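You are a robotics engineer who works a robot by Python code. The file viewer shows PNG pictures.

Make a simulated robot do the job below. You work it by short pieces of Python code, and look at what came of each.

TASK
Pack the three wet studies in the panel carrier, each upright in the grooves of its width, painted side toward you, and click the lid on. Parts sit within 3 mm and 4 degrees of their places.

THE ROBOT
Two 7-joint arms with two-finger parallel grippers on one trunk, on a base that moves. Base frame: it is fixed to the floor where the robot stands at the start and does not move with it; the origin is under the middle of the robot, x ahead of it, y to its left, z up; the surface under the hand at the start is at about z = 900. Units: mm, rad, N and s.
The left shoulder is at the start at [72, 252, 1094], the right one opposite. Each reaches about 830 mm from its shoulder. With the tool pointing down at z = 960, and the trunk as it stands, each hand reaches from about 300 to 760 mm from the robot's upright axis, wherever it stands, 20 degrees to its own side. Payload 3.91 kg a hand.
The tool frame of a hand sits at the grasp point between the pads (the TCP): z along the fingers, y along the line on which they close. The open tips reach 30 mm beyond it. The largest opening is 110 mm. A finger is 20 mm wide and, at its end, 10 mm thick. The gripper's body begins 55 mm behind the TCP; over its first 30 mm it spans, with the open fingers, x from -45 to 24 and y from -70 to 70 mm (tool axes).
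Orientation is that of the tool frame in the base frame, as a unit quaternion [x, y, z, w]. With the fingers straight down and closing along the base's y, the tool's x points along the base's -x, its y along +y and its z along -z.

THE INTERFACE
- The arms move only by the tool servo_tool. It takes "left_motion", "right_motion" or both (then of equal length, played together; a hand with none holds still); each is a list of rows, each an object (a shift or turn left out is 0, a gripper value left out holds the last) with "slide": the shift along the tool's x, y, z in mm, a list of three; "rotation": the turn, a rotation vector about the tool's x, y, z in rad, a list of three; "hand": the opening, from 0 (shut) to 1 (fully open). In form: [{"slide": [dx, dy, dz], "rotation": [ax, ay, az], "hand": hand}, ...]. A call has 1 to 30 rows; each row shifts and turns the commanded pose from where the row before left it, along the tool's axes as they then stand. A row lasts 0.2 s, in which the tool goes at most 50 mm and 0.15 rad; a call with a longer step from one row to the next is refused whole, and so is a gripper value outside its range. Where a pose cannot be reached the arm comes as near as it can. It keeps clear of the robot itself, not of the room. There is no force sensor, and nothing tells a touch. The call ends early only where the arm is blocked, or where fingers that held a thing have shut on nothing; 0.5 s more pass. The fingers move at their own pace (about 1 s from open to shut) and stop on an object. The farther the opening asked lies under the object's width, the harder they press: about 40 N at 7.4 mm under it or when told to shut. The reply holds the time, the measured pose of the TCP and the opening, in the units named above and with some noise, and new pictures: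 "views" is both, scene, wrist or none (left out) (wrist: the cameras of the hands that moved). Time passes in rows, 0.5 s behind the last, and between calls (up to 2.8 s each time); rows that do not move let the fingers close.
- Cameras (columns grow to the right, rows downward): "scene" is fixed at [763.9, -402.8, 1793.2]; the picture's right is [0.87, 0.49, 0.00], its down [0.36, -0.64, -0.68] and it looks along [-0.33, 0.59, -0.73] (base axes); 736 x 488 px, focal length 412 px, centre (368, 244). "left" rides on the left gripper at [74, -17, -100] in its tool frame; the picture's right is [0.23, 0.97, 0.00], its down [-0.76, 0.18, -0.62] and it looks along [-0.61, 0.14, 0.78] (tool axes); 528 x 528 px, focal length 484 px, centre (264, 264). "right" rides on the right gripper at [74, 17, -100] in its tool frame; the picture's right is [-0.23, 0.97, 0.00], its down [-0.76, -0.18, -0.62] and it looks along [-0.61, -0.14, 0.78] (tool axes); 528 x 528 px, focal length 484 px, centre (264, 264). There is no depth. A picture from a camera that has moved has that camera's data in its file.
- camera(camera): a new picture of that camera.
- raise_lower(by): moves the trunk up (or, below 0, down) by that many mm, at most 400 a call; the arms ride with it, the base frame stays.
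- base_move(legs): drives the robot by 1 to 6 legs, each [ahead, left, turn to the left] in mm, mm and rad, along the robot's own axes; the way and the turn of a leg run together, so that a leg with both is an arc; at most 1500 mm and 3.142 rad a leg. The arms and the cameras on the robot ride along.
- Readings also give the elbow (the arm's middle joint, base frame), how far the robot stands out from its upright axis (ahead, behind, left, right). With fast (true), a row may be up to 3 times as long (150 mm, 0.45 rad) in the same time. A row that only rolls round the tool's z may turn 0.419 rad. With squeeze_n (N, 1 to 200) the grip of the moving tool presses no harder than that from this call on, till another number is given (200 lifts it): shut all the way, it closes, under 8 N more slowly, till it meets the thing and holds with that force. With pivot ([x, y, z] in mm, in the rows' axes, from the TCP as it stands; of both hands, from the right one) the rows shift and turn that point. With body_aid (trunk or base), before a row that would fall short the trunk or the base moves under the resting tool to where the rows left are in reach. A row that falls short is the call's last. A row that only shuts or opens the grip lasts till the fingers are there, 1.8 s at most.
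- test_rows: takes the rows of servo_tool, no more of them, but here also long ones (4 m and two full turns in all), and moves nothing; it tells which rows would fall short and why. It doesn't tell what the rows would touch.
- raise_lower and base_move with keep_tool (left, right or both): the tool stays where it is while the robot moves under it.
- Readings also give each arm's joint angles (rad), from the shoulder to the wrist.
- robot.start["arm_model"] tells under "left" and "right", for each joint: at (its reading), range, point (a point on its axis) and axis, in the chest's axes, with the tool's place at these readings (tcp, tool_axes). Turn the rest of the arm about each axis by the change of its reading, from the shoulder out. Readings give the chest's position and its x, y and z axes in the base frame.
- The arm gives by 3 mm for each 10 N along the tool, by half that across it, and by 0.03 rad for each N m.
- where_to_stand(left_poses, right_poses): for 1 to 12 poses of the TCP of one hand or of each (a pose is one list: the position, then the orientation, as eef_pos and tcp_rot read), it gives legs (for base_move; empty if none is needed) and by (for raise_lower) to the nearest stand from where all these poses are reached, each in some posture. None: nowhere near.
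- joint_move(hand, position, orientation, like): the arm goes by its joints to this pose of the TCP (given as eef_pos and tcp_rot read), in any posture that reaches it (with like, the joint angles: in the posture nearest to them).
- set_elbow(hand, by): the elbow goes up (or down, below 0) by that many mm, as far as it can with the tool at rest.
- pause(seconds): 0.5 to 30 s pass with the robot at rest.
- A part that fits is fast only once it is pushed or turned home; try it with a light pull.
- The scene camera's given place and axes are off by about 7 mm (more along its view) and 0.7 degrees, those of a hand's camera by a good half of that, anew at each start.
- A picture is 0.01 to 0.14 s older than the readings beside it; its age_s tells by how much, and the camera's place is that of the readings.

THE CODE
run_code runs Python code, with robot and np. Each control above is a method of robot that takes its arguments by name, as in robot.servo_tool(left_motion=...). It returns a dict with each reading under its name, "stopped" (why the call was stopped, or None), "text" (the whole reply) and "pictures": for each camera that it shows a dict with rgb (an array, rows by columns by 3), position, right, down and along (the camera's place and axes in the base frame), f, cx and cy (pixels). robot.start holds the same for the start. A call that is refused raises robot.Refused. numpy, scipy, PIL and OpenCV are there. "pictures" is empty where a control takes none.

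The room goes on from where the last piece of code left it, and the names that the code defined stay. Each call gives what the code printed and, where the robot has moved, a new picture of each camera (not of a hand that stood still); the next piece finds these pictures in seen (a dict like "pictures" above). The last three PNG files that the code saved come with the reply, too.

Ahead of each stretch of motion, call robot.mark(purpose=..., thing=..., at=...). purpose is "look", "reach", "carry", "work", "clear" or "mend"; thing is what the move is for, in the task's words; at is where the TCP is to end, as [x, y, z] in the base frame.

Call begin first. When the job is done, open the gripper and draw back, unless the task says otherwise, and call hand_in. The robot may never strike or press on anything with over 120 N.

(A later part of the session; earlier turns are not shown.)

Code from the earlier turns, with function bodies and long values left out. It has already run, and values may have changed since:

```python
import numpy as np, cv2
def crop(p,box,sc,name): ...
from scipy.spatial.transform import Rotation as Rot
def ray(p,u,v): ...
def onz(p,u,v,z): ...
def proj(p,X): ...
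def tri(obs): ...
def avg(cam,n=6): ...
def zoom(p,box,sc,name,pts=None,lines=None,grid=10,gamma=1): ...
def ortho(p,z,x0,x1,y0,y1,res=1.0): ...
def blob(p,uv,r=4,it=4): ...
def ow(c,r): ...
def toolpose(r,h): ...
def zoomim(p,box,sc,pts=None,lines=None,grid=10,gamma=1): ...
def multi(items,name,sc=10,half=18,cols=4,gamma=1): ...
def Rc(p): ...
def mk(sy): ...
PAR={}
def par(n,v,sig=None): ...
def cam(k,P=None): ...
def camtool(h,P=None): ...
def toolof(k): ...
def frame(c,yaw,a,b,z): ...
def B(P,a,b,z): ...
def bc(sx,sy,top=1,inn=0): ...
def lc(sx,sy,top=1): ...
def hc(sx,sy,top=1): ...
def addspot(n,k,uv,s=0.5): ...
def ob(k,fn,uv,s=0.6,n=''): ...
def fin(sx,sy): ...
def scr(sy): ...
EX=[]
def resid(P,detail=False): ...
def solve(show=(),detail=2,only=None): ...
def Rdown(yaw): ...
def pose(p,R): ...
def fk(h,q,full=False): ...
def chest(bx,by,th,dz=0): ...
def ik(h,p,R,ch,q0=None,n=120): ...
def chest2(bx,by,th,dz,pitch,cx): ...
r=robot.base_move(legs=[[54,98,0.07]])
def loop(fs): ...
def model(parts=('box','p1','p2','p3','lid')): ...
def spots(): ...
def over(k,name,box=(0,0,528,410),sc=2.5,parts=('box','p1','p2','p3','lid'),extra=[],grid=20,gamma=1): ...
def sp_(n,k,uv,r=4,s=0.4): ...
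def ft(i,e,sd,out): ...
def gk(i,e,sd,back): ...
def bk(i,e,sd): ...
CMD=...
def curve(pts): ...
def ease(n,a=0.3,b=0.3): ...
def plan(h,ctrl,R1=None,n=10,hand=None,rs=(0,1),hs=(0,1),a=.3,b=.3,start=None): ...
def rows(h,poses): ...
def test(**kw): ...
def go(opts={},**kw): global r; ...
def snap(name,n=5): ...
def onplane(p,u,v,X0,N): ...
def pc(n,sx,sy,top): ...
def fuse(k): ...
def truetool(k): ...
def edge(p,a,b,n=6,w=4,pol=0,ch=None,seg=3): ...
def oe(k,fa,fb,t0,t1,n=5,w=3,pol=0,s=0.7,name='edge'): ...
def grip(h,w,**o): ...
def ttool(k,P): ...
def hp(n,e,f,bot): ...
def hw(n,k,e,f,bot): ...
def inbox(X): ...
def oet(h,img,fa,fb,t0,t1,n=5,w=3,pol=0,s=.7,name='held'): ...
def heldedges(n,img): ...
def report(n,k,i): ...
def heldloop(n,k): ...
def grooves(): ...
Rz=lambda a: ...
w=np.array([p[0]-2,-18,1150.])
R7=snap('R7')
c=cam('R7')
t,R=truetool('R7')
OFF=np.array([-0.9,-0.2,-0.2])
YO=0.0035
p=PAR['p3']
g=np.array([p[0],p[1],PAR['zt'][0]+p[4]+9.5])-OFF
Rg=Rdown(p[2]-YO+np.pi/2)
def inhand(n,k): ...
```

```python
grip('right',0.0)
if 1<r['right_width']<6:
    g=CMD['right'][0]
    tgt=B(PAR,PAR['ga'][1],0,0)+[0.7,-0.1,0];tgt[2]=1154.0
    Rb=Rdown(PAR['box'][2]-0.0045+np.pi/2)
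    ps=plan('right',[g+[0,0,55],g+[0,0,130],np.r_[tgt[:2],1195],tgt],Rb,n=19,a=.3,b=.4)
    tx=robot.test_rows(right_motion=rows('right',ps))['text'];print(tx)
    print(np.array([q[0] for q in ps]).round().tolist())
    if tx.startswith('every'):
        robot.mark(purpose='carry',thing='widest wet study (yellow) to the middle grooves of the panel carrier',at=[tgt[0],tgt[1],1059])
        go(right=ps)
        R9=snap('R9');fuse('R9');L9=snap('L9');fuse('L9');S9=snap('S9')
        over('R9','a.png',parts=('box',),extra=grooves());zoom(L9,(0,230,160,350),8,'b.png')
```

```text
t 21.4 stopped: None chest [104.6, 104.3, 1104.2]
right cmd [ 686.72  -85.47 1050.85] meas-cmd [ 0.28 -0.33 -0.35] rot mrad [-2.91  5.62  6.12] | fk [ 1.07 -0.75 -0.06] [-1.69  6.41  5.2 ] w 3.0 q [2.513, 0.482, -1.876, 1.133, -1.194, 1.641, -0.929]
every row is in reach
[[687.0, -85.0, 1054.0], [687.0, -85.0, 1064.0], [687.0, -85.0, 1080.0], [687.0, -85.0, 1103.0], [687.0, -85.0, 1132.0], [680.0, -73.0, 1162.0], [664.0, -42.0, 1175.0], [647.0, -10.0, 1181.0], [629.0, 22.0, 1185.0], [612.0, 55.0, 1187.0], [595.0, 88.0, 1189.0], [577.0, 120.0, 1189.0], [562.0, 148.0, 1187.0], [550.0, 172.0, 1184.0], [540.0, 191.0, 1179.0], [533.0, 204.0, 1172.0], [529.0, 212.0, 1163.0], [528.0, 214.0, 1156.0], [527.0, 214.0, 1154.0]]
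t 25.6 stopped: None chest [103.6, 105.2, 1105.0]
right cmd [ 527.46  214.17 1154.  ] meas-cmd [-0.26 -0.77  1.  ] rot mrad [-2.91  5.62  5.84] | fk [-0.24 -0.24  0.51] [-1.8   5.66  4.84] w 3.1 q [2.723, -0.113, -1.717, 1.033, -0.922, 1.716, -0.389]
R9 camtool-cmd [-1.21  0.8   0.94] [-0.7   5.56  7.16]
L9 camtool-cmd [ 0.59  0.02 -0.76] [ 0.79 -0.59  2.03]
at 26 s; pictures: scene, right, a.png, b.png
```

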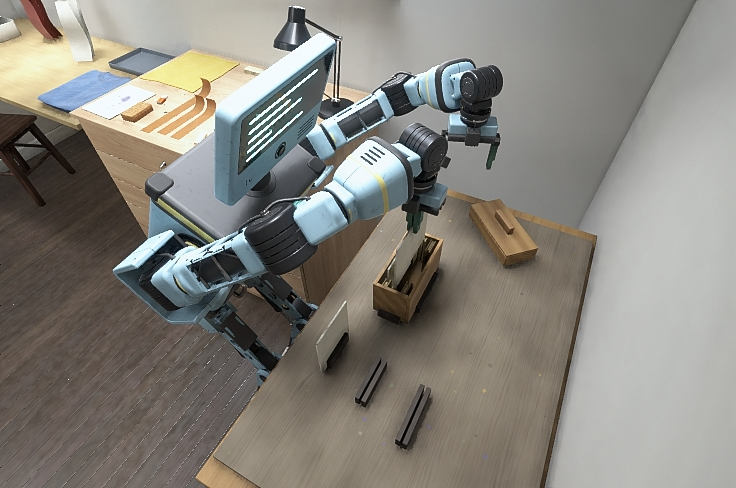

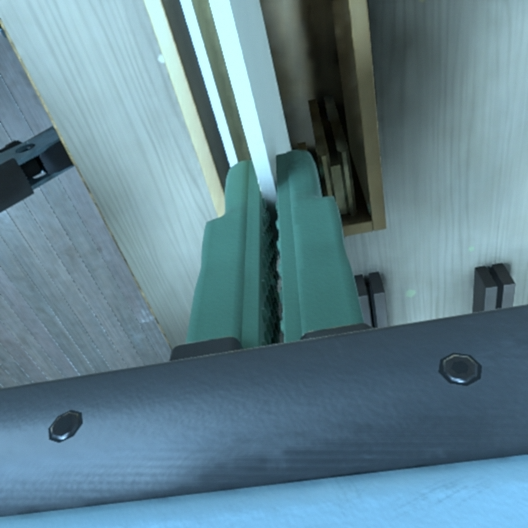

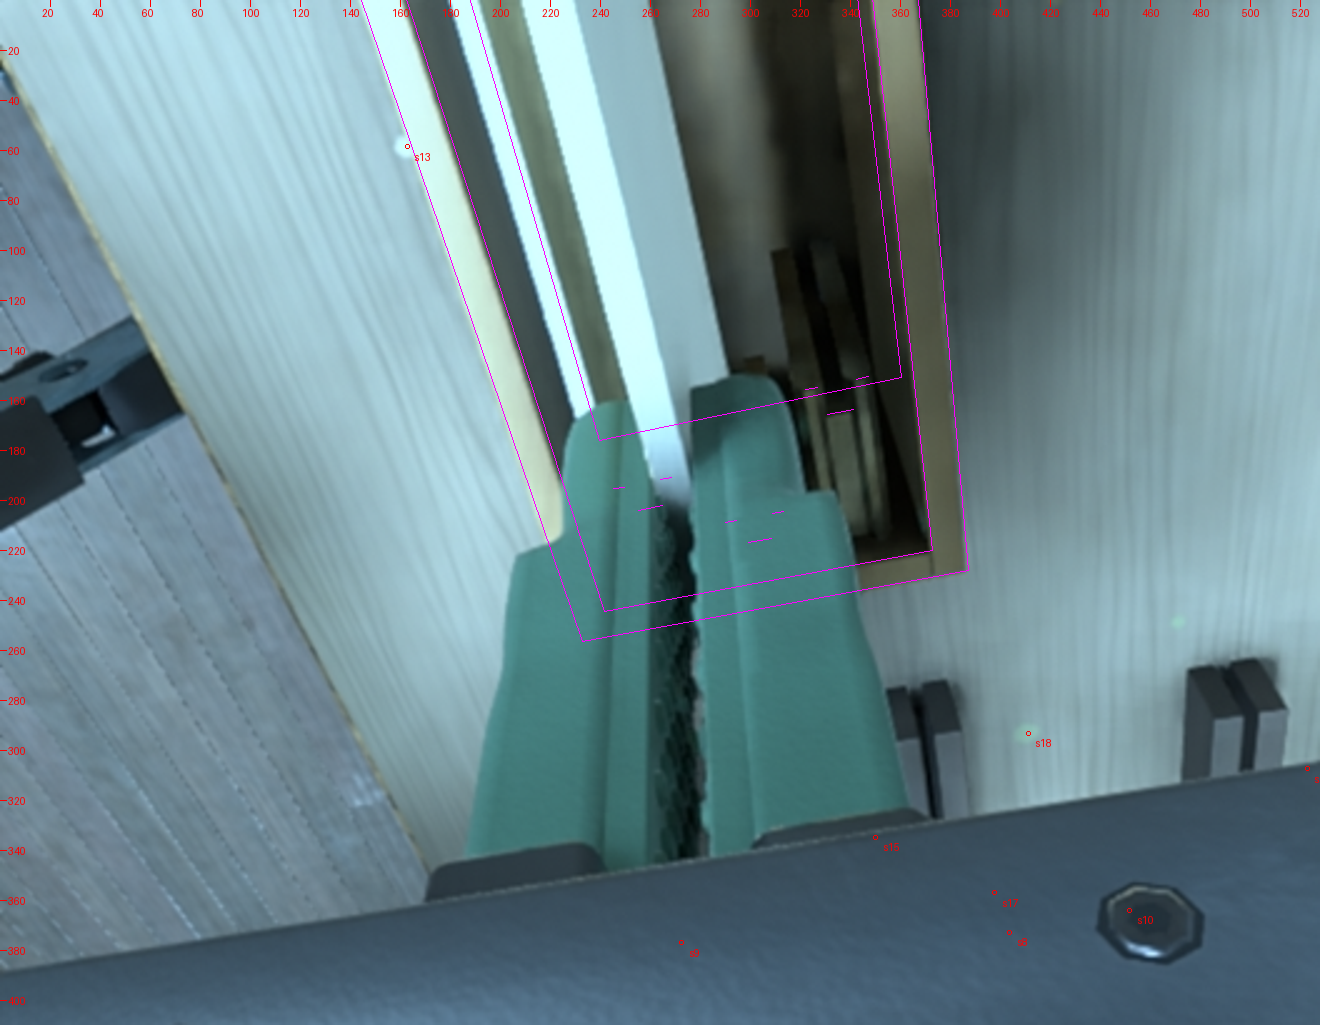

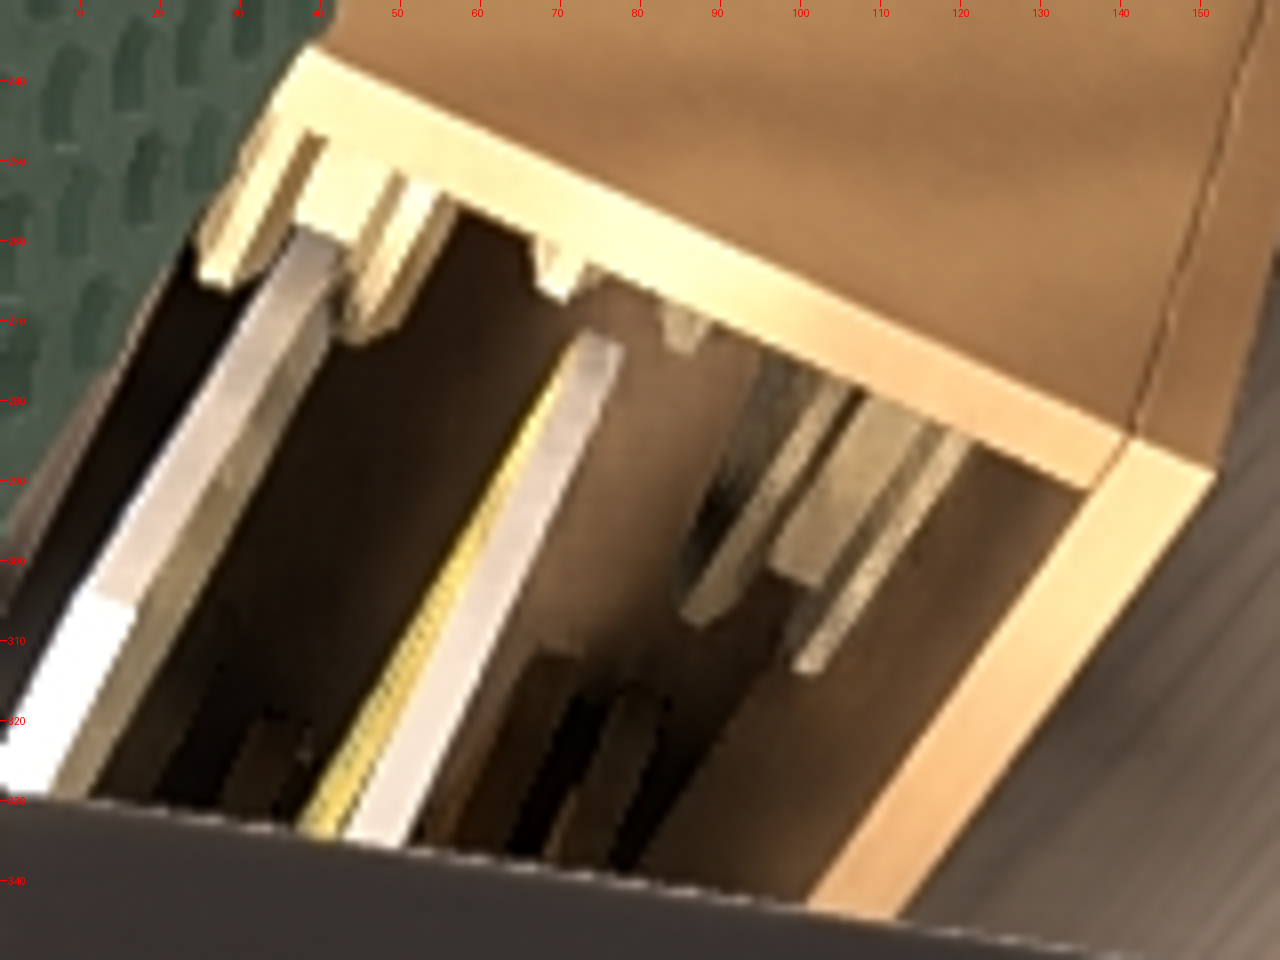

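```python
def hp(n,e,f,bot): return lambda P:P['h'+n][:3]+Rot.from_rotvec(P['h'+n][3:]).apply([e*P[n][3],f*P['pt'][0],bot*P[n][4]])
heldedges('p3',R9)
sp_('s18','R9',(410.5,293.5),7)
oe('R9',bc(1,1),bc(1,-1),.42,.6,pol=-1,n=3);oe('R9',bc(1,1),bc(1,-1),.85,.97,pol=1,n=3);oe('R9',bc(1,1,1,1),bc(1,-1,1,1),.42,.95,pol=1);oe('R9',bc(-1,1,1,1),bc(-1,-1,1,1),.38,.8,pol=-1)
oe('R9',bc(-1,-1),bc(1,-1),.76,.95,n=3);oe('R9',bc(-1,-1,1,1),bc(1,-1,1,1),.8,.95,n=3)
for k,f,uv in [('L9',bc(1,1),(151.8,289.2)),('L9',bc(1,1,1,1),(136,291.2)),('L9',ft(0,1,-1,1),(24.7,264.7)),('L9',ft(0,1,-1,0),(28.7,266.4)),('L9',ft(1,1,-1,1),(67,266.2)),('L9',ft(1,1,-1,0),(70.8,267.9)),('L9',ft(1,1,1,0),(83,273)),('L9',ft(1,1,1,1),(86.7,274.6))]: ob(k,f,uv,0.5,'box')
oe('L9',bc(-1,1),bc(1,1),.28,.9);oe('L9',bc(-1,1,1,1),bc(1,1,1,1),.32,.39,n=2)
sp_('s11','L9',(256,231),5);sp_('s1','L9',(378,309.5),5)
solve(['hp3'],only=['vR9','vL9','hp3']);report('p3','R9',1)
print('pred',proj(cam('L9'),hw('p3','R9',1,-1,1)(PAR)),proj(cam('L9'),hw('p3','R9',1,1,1)(PAR)))
ob('L9',hw('p3','R9',1,-1,1),(72.7,271.1),.5,'heldc');ob('L9',hw('p3','R9',1,1,1),(78.3,273.4),.5,'heldc')
solve(['hp3'],only=['vR9','vL9','hp3']);report('p3','R9',1)
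over('L9','a.png',(0,230,120,340),9,parts=(),extra=heldloop('p3','R9')+grooves(),grid=10)
over('S9','c.png',(370,200,450,300),10,parts=(),extra=heldloop('p3','R9')[:1],grid=10)
```

```text
tR held [233.    14.79] [267.78 154.88] [ 0.06  0.04 -0.02 -0.3  -0.54]
tR held [213.82  19.79] [256.38 176.06] [-0.14 -0.23 -0.12 -0.27  0.13]
tR held [261.14   7.97] [287.84 132.95] [-0.12 -0.02  0.01  0.    0.06]
R9 edge [-0.59 -0.42 -0.36]
R9 edge [-0.78 -0.87 -0.88]
R9 edge [-0.38 -0.44 -0.43 -0.79 -0.7 ]
R9 edge [-1.88 -1.85 -1.75 -1.69 -1.8 ]
R9 edge [-0.43 -0.35 -0.38]
R9 edge [-0.53 -0.6  -0.65]
L9 edge [1.29 1.29 1.31 1.19 1.05]
L9 edge [0.97 0.9 ]
cost 70.41488416805575 726 18
R7 pan [ 23.  190.3] [ 0.7  -1.81]
R4 edge [-2.2   0.1   0.33  0.19]
hp3 [-0.367 -0.048  9.743 -0.     0.001  0.001] +- [0.35  0.136 0.393 0.002 0.002 0.003]
end 1 bot 1 [ -0.28  -0.81 103.09]
end 1 bot 0 [  0.35  -0.71 232.49]
end -1 bot 1 [ -0.13  -0.81 103.22]
end -1 bot 0 [  0.5   -0.71 232.61]
tool-cmd [-0.17 -0.21  0.04] [-2.23  5.12  5.83]
pred [ 73.17 270.65] [ 79.13 273.34]
cost 71.13393600986912 730 18
R7 pan [ 23.  190.3] [ 0.7  -1.81]
R4 edge [-2.2   0.1   0.33  0.19]
hp3 [-0.495  0.018  9.62   0.     0.001 -0.001] +- [0.307 0.112 0.332 0.001 0.002 0.002]
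end 1 bot 1 [ -0.47  -1.   103.25]
end 1 bot 0 [  0.26  -0.89 232.64]
end -1 bot 1 [ -0.03  -0.99 103.4 ]
end -1 bot 0 [  0.7   -0.89 232.79]
tool-cmd [-0.17 -0.26  0.09] [-2.09  5.19  6.02]
at 26 s; pictures: a.png, c.png
```

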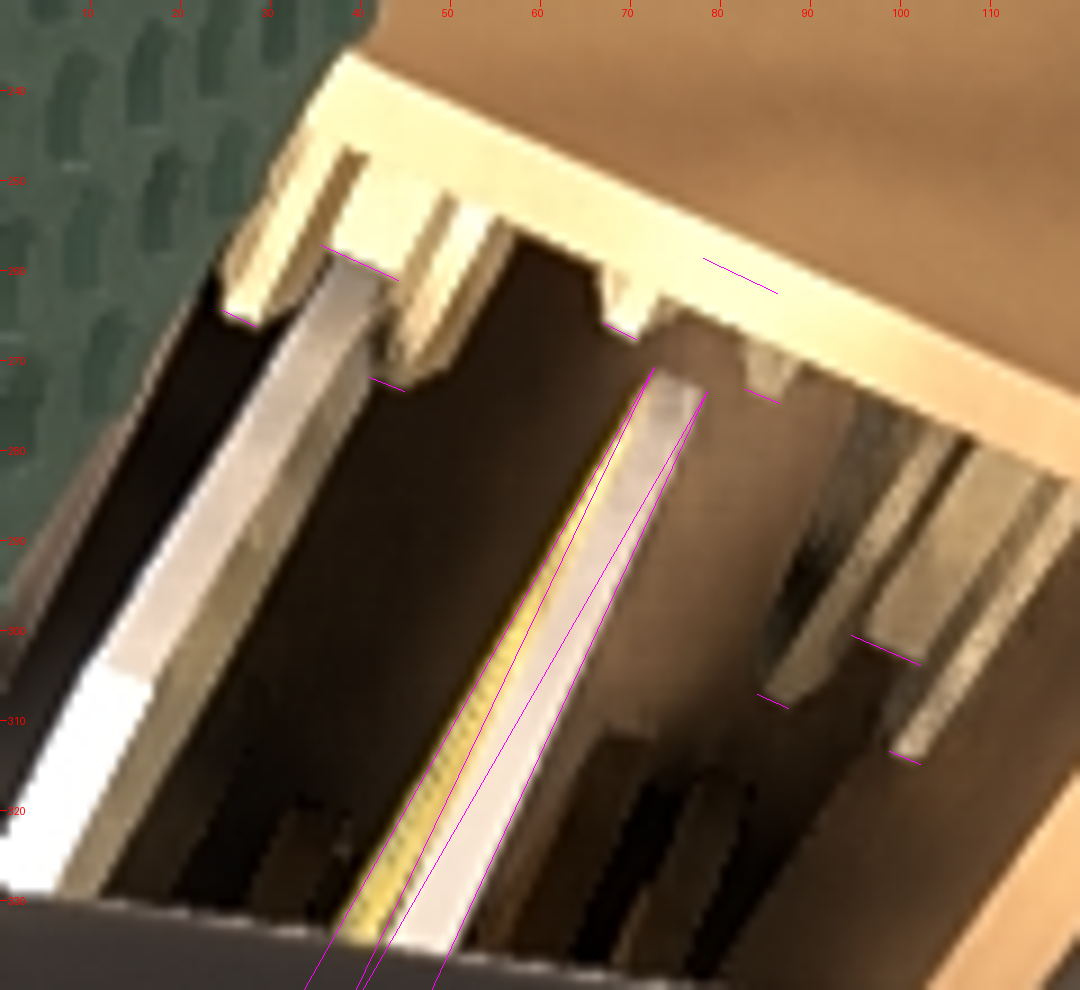

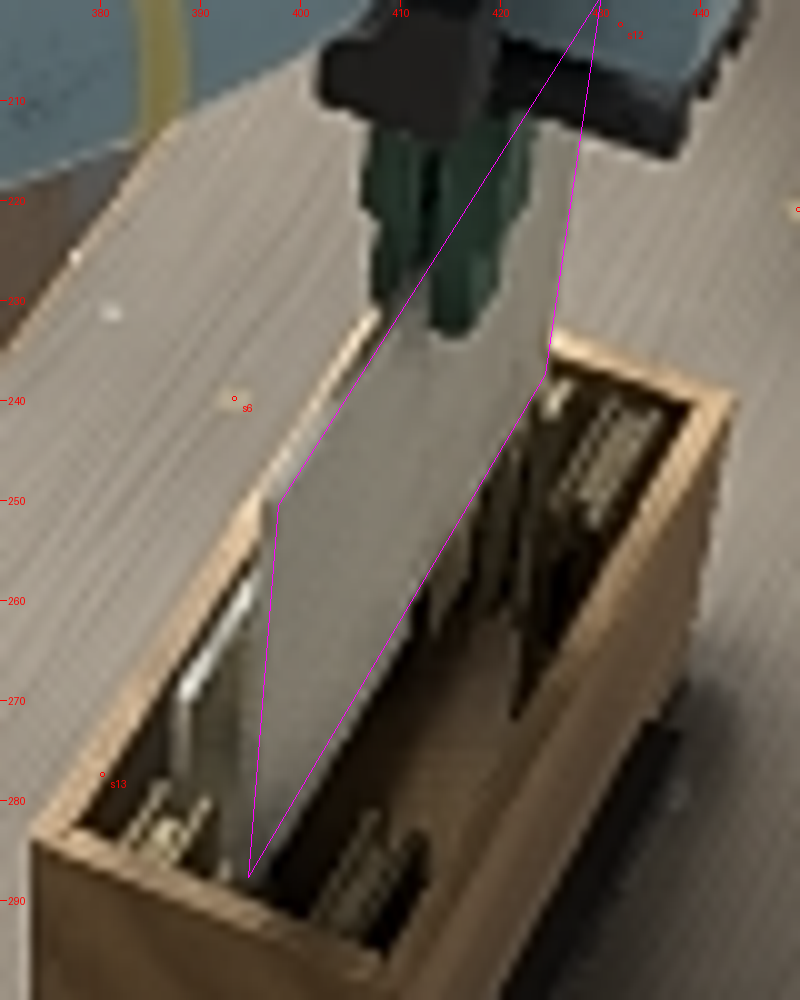

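```python
def slotpose(n,i,zb):
    Rpan=Rdown(PAR['box'][2]+np.pi/2);top=B(PAR,PAR['ga'][i],0,zb+PAR[n][4]);h=PAR['h'+n]
    R=Rpan@Rot.from_rotvec(h[3:]).as_matrix().T;return top-R@h[:3],R
def insert(n,i,k):
    CMD['right']=truetool(k)
    ps=[(*slotpose(n,i,z),0.0) for z in (101.5,98.5,94,88,81)]
    go(right=ps)
insert('p3',1,'R9')
R10=snap('R10');fuse('R10');L10=snap('L10');fuse('L10')
over('L10','a.png',(0,230,120,340),7,parts=(),extra=heldloop('p3','R10')+grooves(),grid=10)
over('R10','b.png',parts=('box',),extra=heldloop('p3','R10')+grooves(),sc=2.5)
report('p3','R10',1)
```

```text
t 27.0 stopped: None chest [103.6, 105.2, 1105.0]
right cmd [ 526.72  214.77 1131.76] meas-cmd [-0.12 -1.37 -0.26] rot mrad [ 3.95 -2.35 -4.83] | fk [-1.28  0.31 -0.92] [ 2.17  0.03 -6.06] w 3.1 q [2.698, -0.091, -1.73, 1.115, -0.942, 1.655, -0.344]
R10 camtool-cmd [-0.36 -0.62  0.23] [ 4.8  -1.94 -5.66]
L10 camtool-cmd [ 0.59  0.02 -0.76] [ 0.73 -0.52  2.15]
end 1 bot 1 [ 0.1  -0.04 81.  ]
end 1 bot 0 [ -0.1   -0.51 210.39]
end -1 bot 1 [-0.89 -0.04 80.35]
end -1 bot 0 [ -1.09  -0.5  209.74]
tool-cmd [-0.59 -0.56 -0.32] [ 3.64 -1.42 -5.52]
at 27 s; pictures: scene, right, a.png, b.png
```

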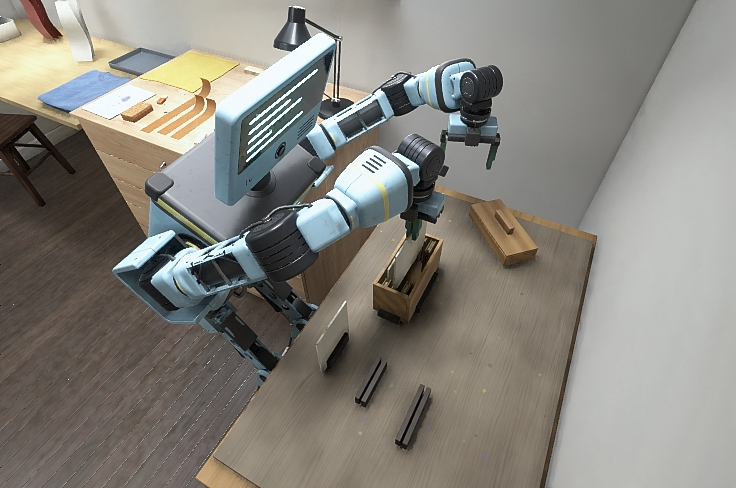

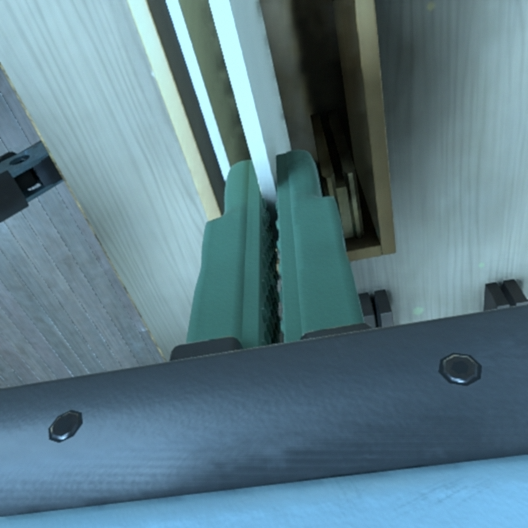

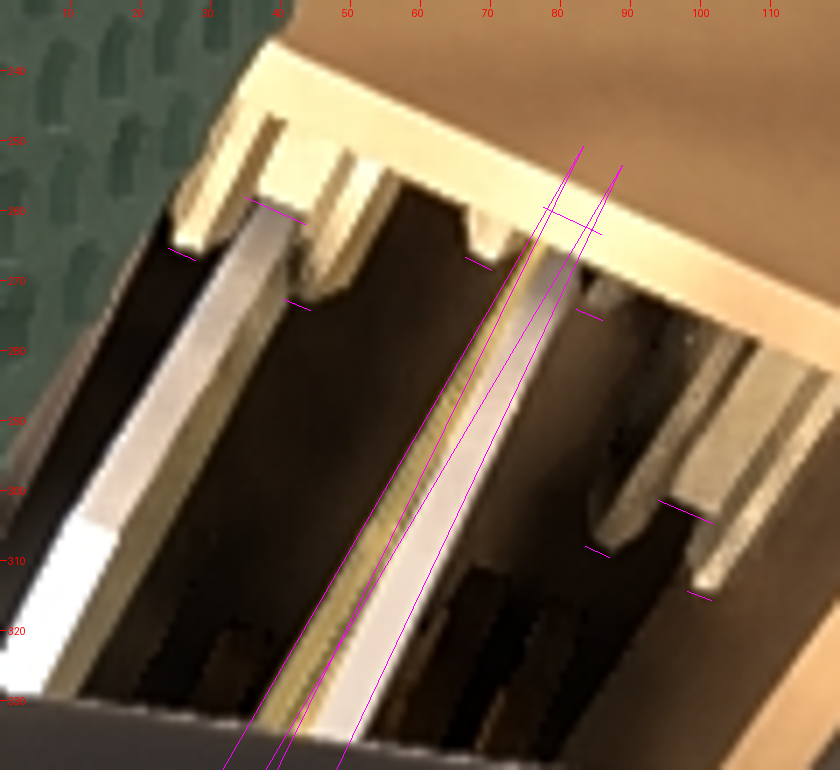

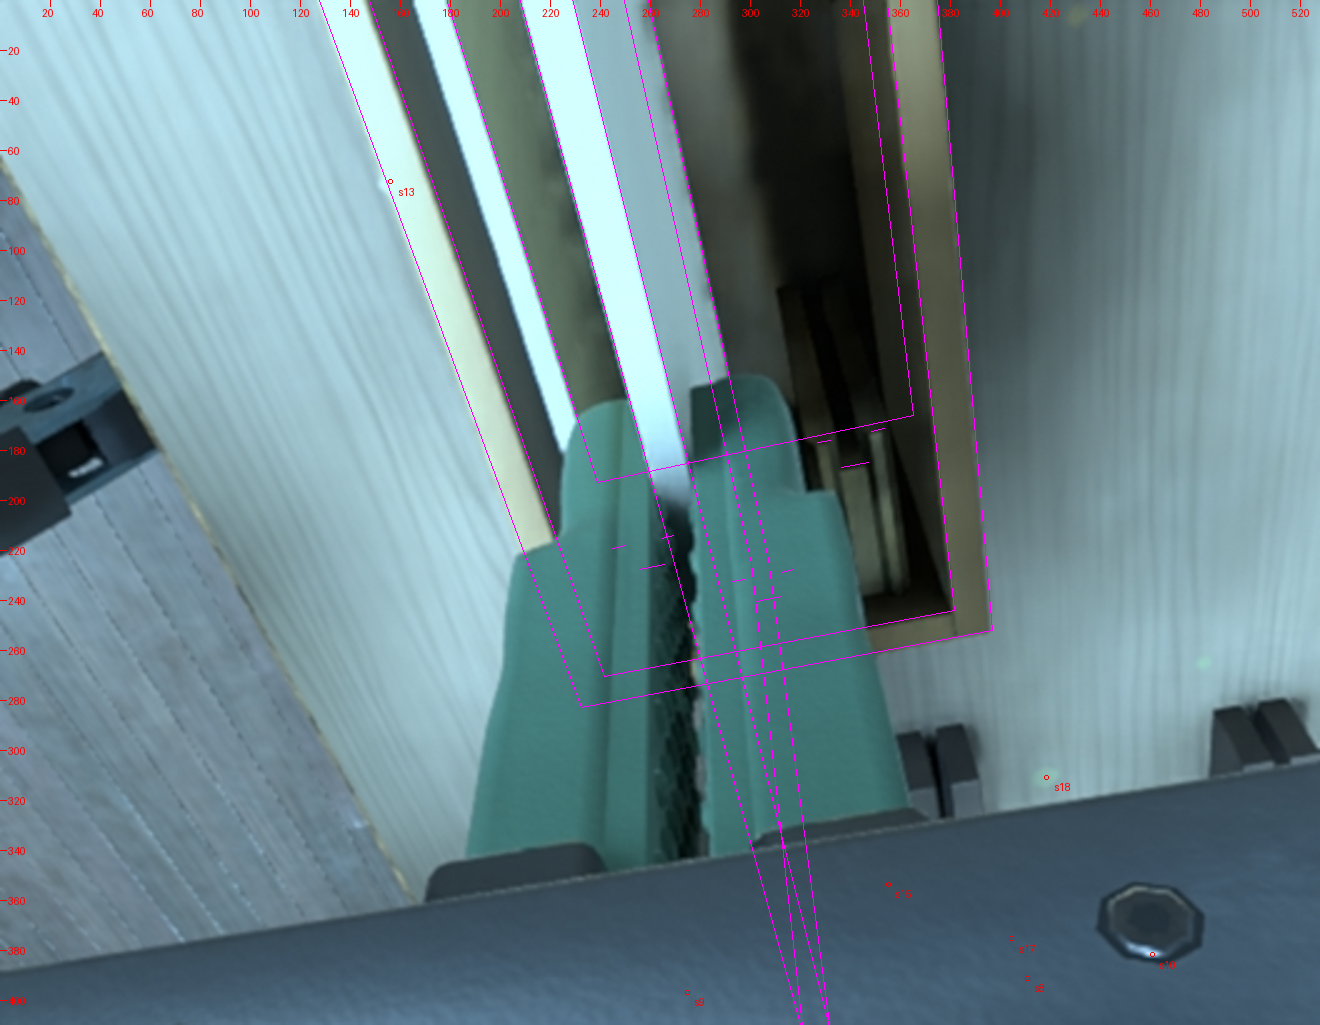

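```python
g,Rr=CMD['right']
go(right=plan('right',[g+[0.2,0.2,-73.3]],Rot.from_rotvec([-0.0015,0,0.002]).as_matrix()@Rr,n=8,a=.2,b=.5,rs=(0,.4)))
R11=snap('R11');fuse('R11');L11=snap('L11');fuse('L11')
over('L11','a.png',(0,230,120,340),7,parts=(),extra=heldloop('p3','R11')+grooves(),grid=10)
report('p3','R11',1)
```

```text
t 28.9 stopped: None chest [103.5, 105.4, 1104.4]
right cmd [ 526.92  214.97 1058.46] meas-cmd [-0.62  0.63  1.74] rot mrad [ 6.85 -0.91 -6.83] | fk [-0.97  0.08  0.67] [ 5.04 -1.18 -7.44] w 2.8 q [2.62, -0.058, -1.799, 1.271, -0.997, 1.501, -0.281]
R11 camtool-cmd [-0.62 -0.4   0.85] [ 7.58 -0.87 -7.01]
L11 camtool-cmd [ 0.59  0.02 -0.76] [ 0.79 -0.59  2.03]
end 1 bot 1 [0.09 1.01 9.23]
end 1 bot 0 [ -0.06   0.37 138.62]
end -1 bot 1 [-0.83  1.01  8.34]
end -1 bot 0 [ -0.98   0.37 137.73]
tool-cmd [-0.74  0.1   1.08] [ 6.49 -0.99 -7.09]
at 29 s; pictures: scene, right, a.png
```

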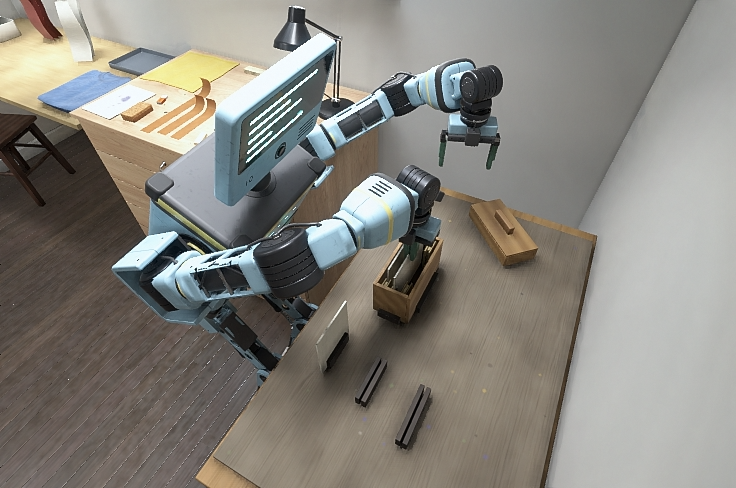

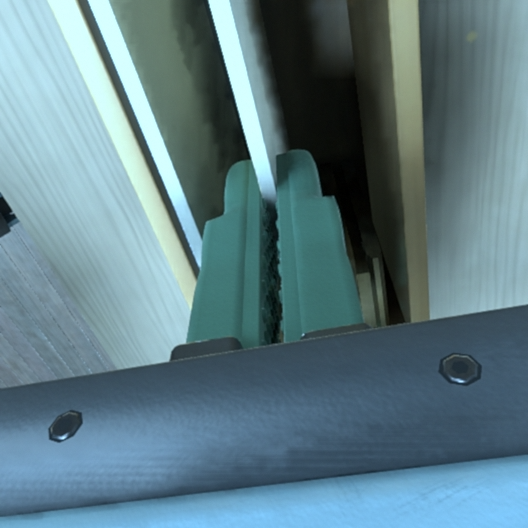

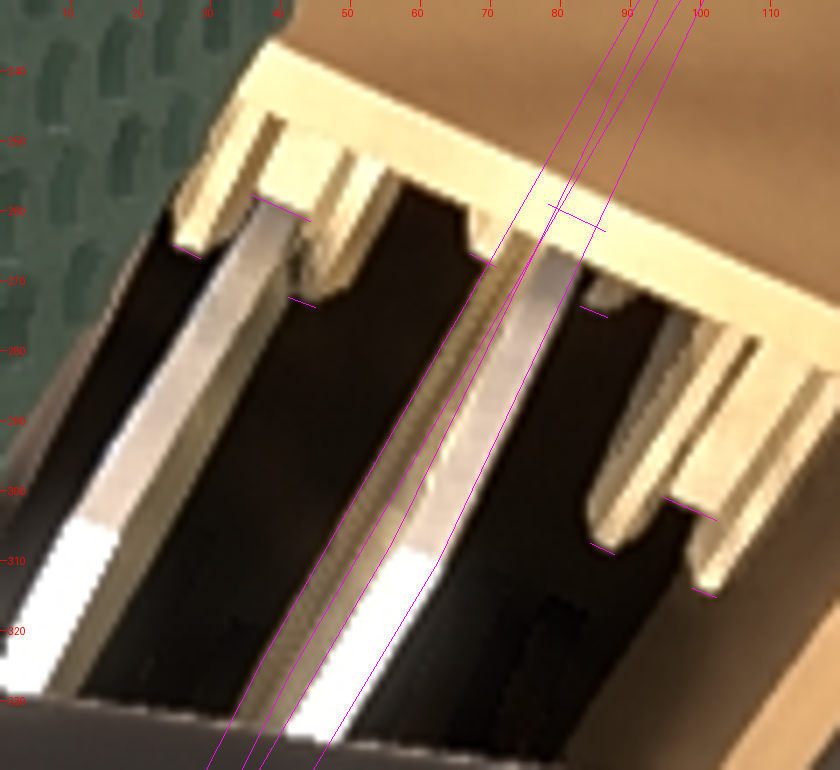

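```python
CMD['right']=truetool('R11');g,Rr=CMD['right']
robot.mark(purpose='clear',thing='widest wet study (yellow)',at=(g+[0,0,50]).tolist())
grip('right',0.125)
p=PAR['p1'];w=np.array([p[0],-8,1125.])
robot.mark(purpose='reach',thing='smallest wet study (red)',at=[float(p[0]),float(p[1]),1051])
go(right=plan('right',[g+[0,0,45],g+[0,0,85],w+[10,55,18],w],Rdown(0.029+np.pi/2),n=12,hand=0.42,hs=(.22,.8),a=.3,b=.3,rs=(.15,.9)))
R12=snap('R12');fuse('R12');over('R12','a.png',parts=('p1',))
c=cam('R12');multi([(R12,*proj(c,pc('p1',0,1,1)(PAR))),(R12,*proj(c,pc('p1',0,-1,1)(PAR)))],'b.png',sc=14,half=15,cols=2,gamma=2)
```

```text
t 29.5 stopped: None chest [103.5, 105.4, 1104.4]
right cmd [ 526.18  215.07 1059.55] meas-cmd [ 1.02 -1.47  1.15] rot mrad [-1.04 -1.36  0.26] | fk [-0.64 -0.48 -0.29] [-1.12  0.53 -1.07] w 13.7 q [2.62, -0.056, -1.798, 1.274, -0.997, 1.501, -0.279]
t 32.4 stopped: None chest [103.5, 105.5, 1104.4]
right cmd [ 465.02   -8.   1125.  ] meas-cmd [-0.02 -1.9   0.5 ] rot mrad [-2.79 -2.87  4.94] | fk [0.15 0.36 0.24] [-0.35 -4.95  4.02] w 46.2 q [2.71, 0.63, -1.607, 1.918, -0.997, 1.703, -0.218]
R12 camtool-cmd [ 0.47  0.5  -0.42] [ 0.33 -6.25  4.3 ]
at 32 s; pictures: scene, right, a.png, b.png
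```

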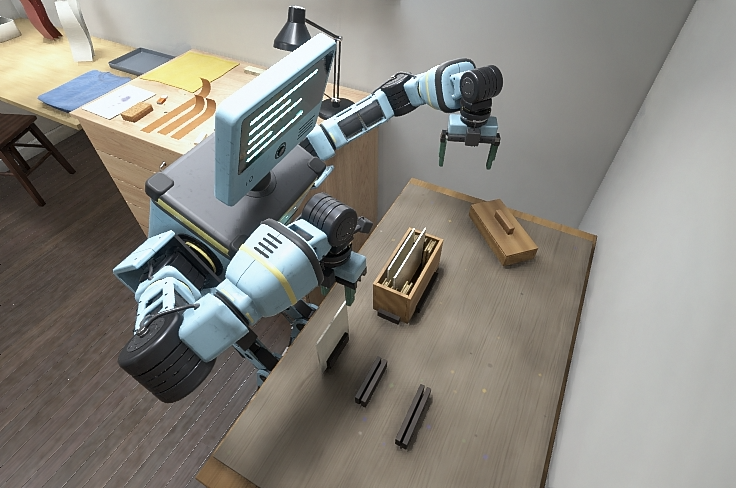

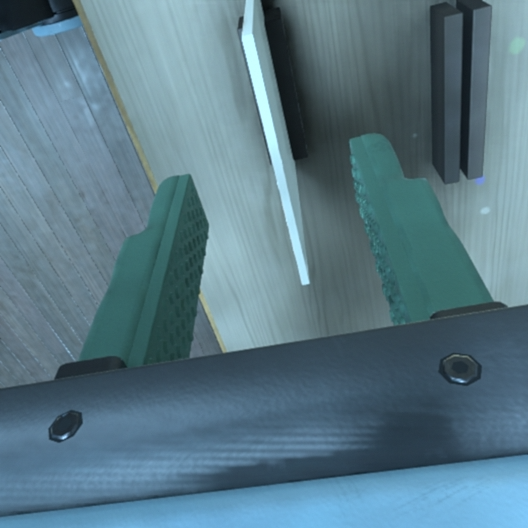

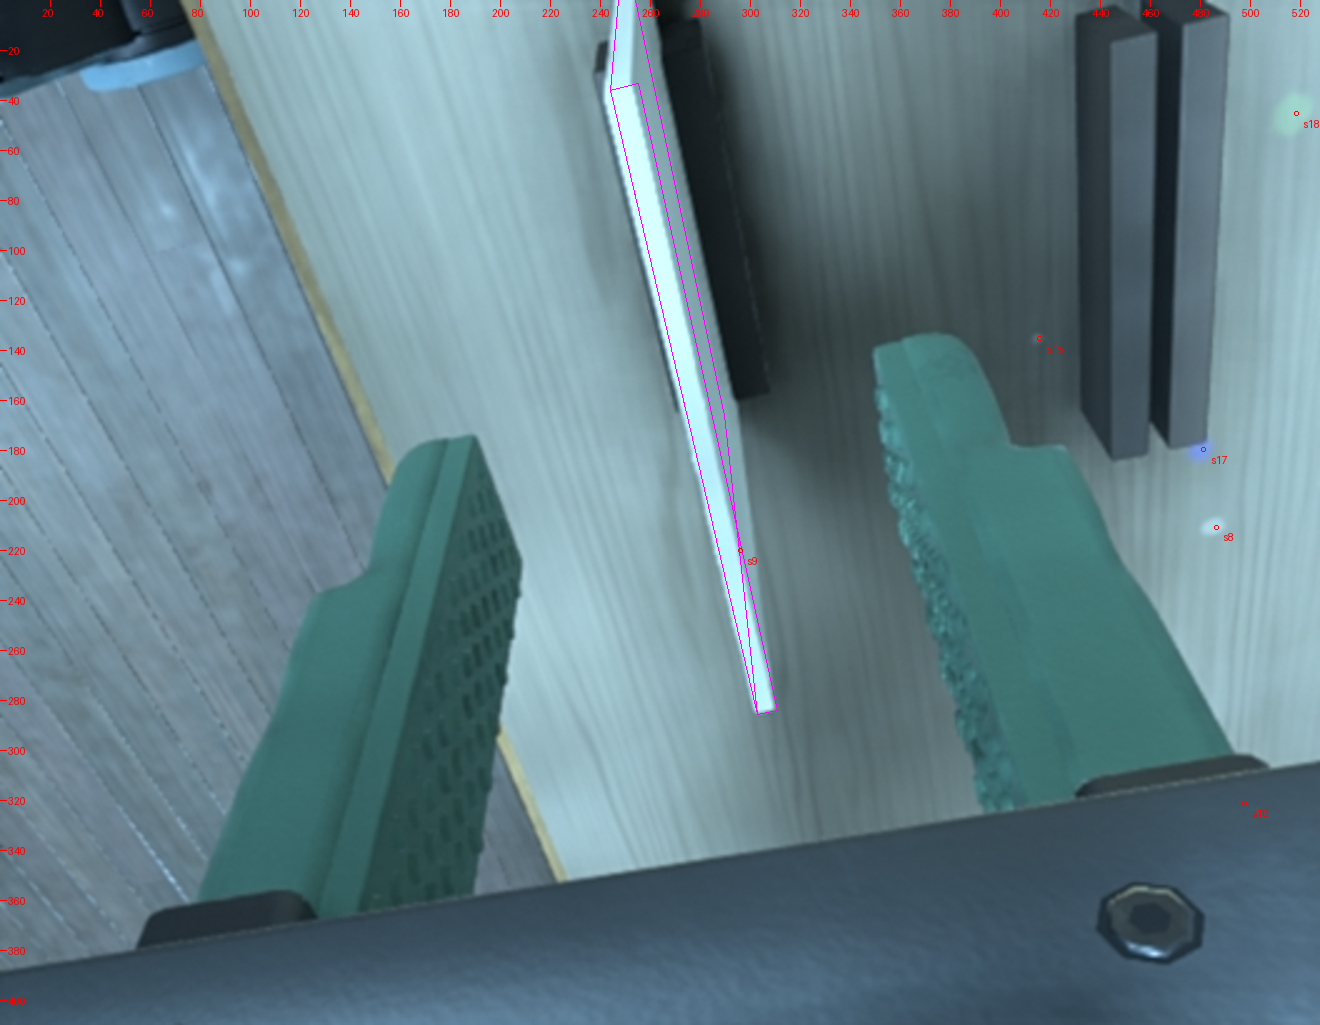

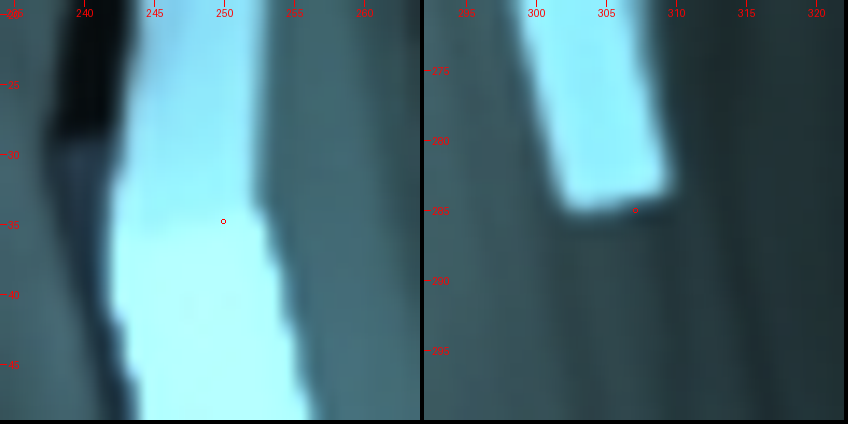

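```python
for f,uv in [(pc('p1',-1,1,1),(241.1,36.2)),(pc('p1',1,1,1),(252.2,33.5)),(pc('p1',-1,-1,1),(301.7,285.4)),(pc('p1',1,-1,1),(309.8,284))]: ob('R12',f,uv,.5,'pan')
for n,uv,rr in [('s8',(485.3,210.7),7),('s15',(415,135.5),4),('s18',(517,46.5),11)]: sp_(n,'R12',uv,rr)
solve(['p1','lean'],only=['vR12','p1','lean'])
t,R=truetool('R12');print(t-CMD['right'][0],1000*Rot.from_matrix(R@CMD['right'][1].T).as_rotvec())
def rezero(h,k,f=.6):
    t,R=truetool(k);p0,R0_=CMD[h];CMD[h]=(p0+f*(t-p0),Rot.from_rotvec(f*Rot.from_matrix(R@R0_.T).as_rotvec()).as_matrix()@R0_)
rezero('right','R12')
p=PAR['p1'];g=np.array([p[0],p[1],PAR['zt'][0]+p[4]+9.5]);Rg=Rdown(p[2]+np.pi/2)
go(right=plan('right',[g+[0,0,40],g],Rg,n=7,hand=0.27,a=.3,b=.5,hs=(0,.8)))
R13=snap('R13');fuse('R13');over('R13','a.png',parts=('p1',))
tgt=B(PAR,PAR['ga'][2],0,0);tgt[2]=1153.5
Rb=Rdown(PAR['box'][2]+np.pi/2)
ps=plan('right',[g+[0,0,55],g+[0,0,122],(562,15,1176),np.r_[tgt[:2],1178],tgt],Rb,n=19,a=.3,b=.4)
print(np.array([q[0] for q in ps]).round().tolist())
test(right=ps+[(tgt+[0,0,-95],Rb,0.27)])
```

```text
cost 74.05367938492549 774 14
R7 pan [ 23.  190.3] [ 0.8 -1.9]
R4 edge [-2.2   0.1   0.33  0.19]
p1 [464.946 -37.841   0.03   59.97  129.42 ] +- [0.14  0.102 0.001 0.079 0.161]
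lean [-0.317  0.182  0.346] +- [0.221 0.217 0.228]
[ 0.98 -0.5   0.18] [-0.88 -5.14  4.21]
t 34.4 stopped: None chest [103.5, 105.4, 1104.4]
right cmd [ 464.95  -37.84 1050.67] meas-cmd [-0.95  1.04  0.63] rot mrad [-1.44  1.39  1.04] | fk [-0.55  0.71 -0.17] [-2.3   2.22  0.65] w 29.3 q [2.609, 0.75, -1.686, 2.089, -1.129, 1.597, -0.211]
R13 camtool-cmd [-0.95  1.65  0.99] [-1.78  1.91  2.15]
[[465.0, -38.0, 1054.0], [465.0, -38.0, 1062.0], [465.0, -38.0, 1077.0], [465.0, -38.0, 1097.0], [465.0, -38.0, 1124.0], [469.0, -36.0, 1155.0], [493.0, -23.0, 1172.0], [522.0, -6.0, 1175.0], [542.0, 19.0, 1176.0], [553.0, 51.0, 1176.0], [557.0, 84.0, 1177.0], [556.0, 116.0, 1177.0], [555.0, 145.0, 1177.0], [553.0, 169.0, 1175.0], [552.0, 188.0, 1172.0], [551.0, 203.0, 1167.0], [551.0, 212.0, 1161.0], [551.0, 215.0, 1156.0], [551.0, 215.0, 1154.0]]
every row is in reach
at 34 s; pictures: scene, right, a.png
```

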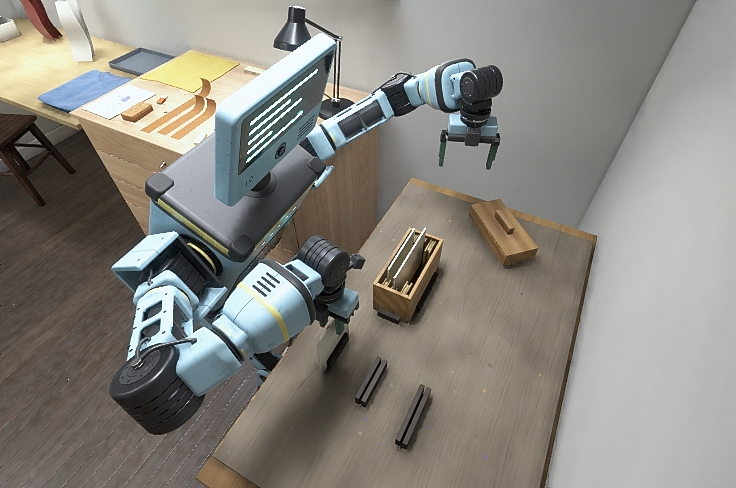

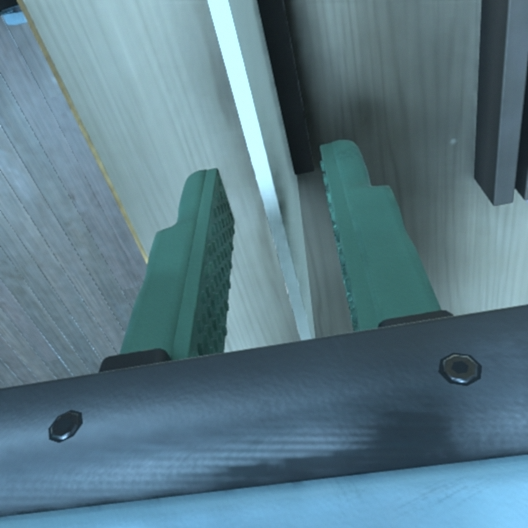

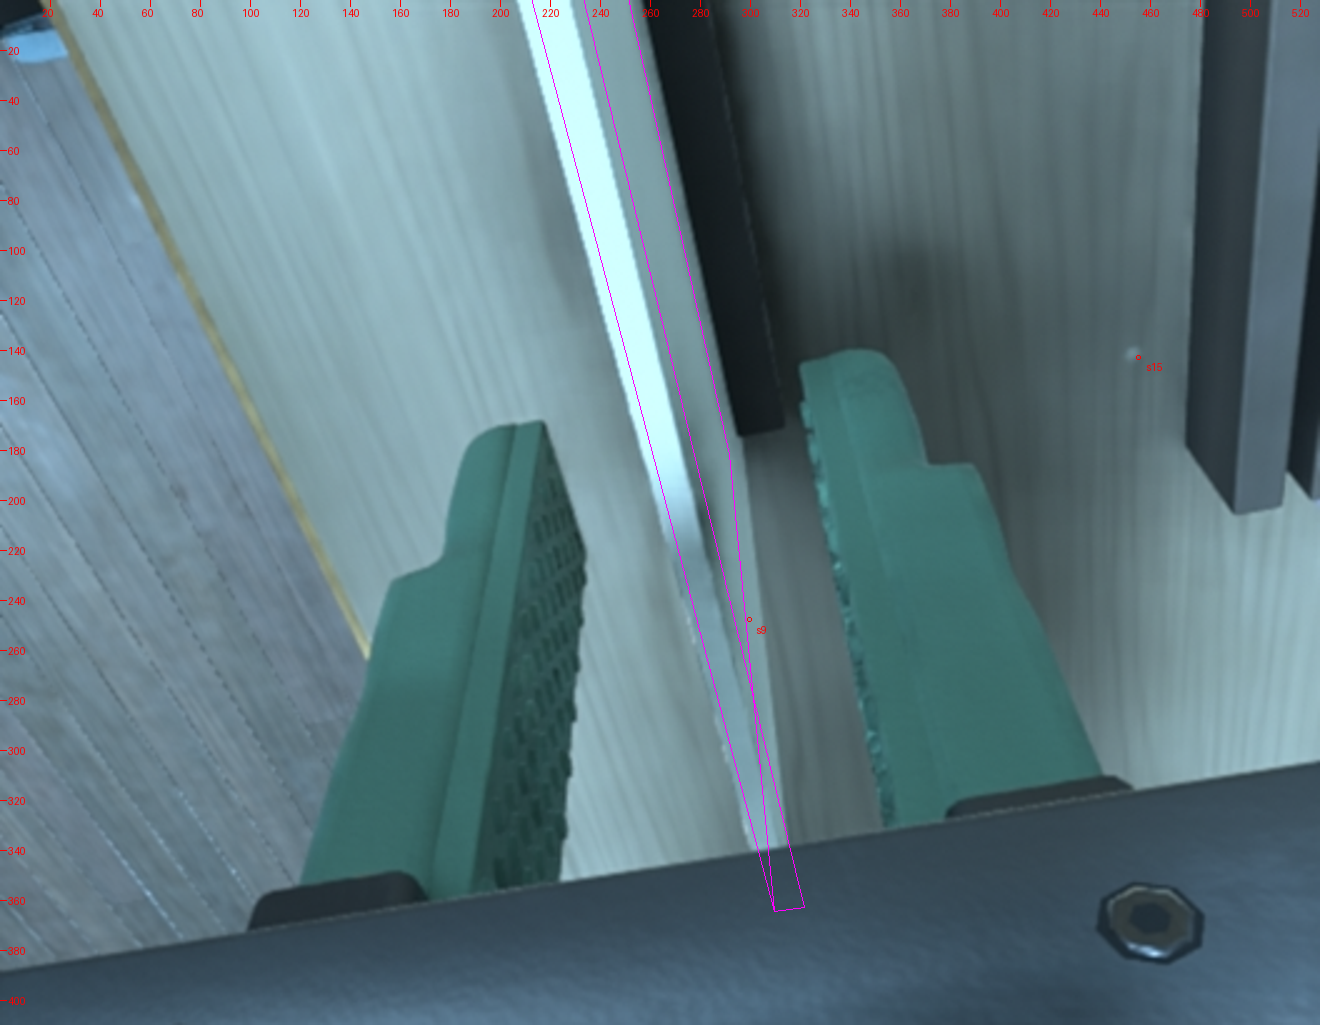

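```python
sp_('s15','R13',(453,141.5),6)
oe('R13',pc('p1',-1,1,1),pc('p1',-1,-1,1),.1,.45,w=7,pol=1);oe('R13',pc('p1',1,1,1),pc('p1',1,-1,1),.1,.4,w=7,pol=-1)
oe('R13',pc('p1',1,-1,0),pc('p1',1,-1,1),.15,.65,w=4)
# stand corners as extra common marks (free height)
par('k1',onz(cam('R12'),307.7,157.3,930));par('k2',onz(cam('R12'),445.3,184,930));par('k3',onz(cam('R12'),459,181.5,930))
for n,k,uv in [('k1','R12',(307.7,157.3)),('k1','R13',(313.8,170.5)),('k2','R12',(445.3,184)),('k2','R13',(494.3,205.5)),('k3','R12',(459,181.5)),('k3','R13',(513,202.3)),('k2','R8',(46,200.5)),('k3','R8',(63,197.5)),('k1','R3',(59,167.5))][:-1]: ob(k,(lambda P,n=n:P[n]),uv,.7,n)
EX.append(lambda P:np.array([P['k1'][2]-P['k2'][2],P['k3'][2]-P['k2'][2]])/.1)
solve(['p1','lean','k1','k2'],only=['vR13','vR12','p1','lean','k1','k2','k3'])
inhand('p1','R13')
```

```text
R13 edge [-5.65 -5.3  -5.06 -4.6  -4.23]
R13 edge [-5.47 -5.23 -5.03 -4.86 -4.9 ]
R13 edge [-2.04 -2.18 -2.33 -2.56 -2.67]
cost 78.61305321224074 815 29
R7 pan [ 23.  190.3] [ 0.88 -1.93]
R4 edge [-2.2   0.1   0.33  0.19]
p1 [464.866 -37.835   0.031  59.969 129.43 ] +- [0.129 0.101 0.001 0.078 0.16 ]
lean [-0.189  0.182  0.346] +- [0.196 0.217 0.228]
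k1 [478.223 -78.728 941.174] +- [0.29  0.379 0.372]
k2 [ 565.323 -116.414  941.174] +- [0.233 0.299 0.358]
[0.31 0.4  0.85] [-2.81  1.38  1.02]
(1, 1) [59.62 -0.35 10.17]
(1, 0) [ 59.98  -0.35 139.6 ]
(-1, 1) [-60.32  -0.41  10.51]
(-1, 0) [-59.96  -0.41 139.93]
[-0.35 -0.38 10.34] 2.76928376954596
at 34 s; pictures: none, as the robot has not moved
```

```python
grip('right',0.0)
if 1<r['right_width']<6:
    robot.mark(purpose='carry',thing='smallest wet study (red) to the far grooves of the panel carrier',at=[tgt[0],tgt[1],1059])
    ps=plan('right',[g+[0,0,55],g+[0,0,122],(562,15,1176),np.r_[tgt[:2],1178],tgt],Rb,n=19,a=.3,b=.4)
    go(right=ps)
    R14=snap('R14');fuse('R14');L14=snap('L14');fuse('L14');S14=snap('S14')
    over('R14','a.png',parts=('box',),extra=grooves());zoom(L14,(0,230,160,350),8,'b.png')
```

```text
t 35.2 stopped: None chest [103.5, 105.4, 1104.4]
right cmd [ 464.95  -37.84 1050.67] meas-cmd [-0.95  1.04  0.53] rot mrad [-1.44  1.39  1.04] | fk [-0.62  0.37 -0.13] [-4.24  2.54  0.7 ] w 3.0 q [2.609, 0.75, -1.686, 2.089, -1.129, 1.599, -0.211]
t 39.4 stopped: None chest [103.4, 105.4, 1104.4]
right cmd [ 550.68  215.05 1153.5 ] meas-cmd [ 0.32 -0.55 -1.3 ] rot mrad [-1.44  1.39 -1.49] | fk [-0.03  0.4  -0.58] [-4.12  0.8  -1.04] w 3.0 q [2.635, -0.152, -1.611, 0.902, -1.072, 1.803, -0.433]
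R14 camtool-cmd [-0.52  0.02 -1.84] [-2.24 -0.12 -0.93]
L14 camtool-cmd [ 0.59  0.02 -0.66] [ 0.79 -0.59  2.03]
at 39 s; pictures: scene, right, a.png, b.png
```

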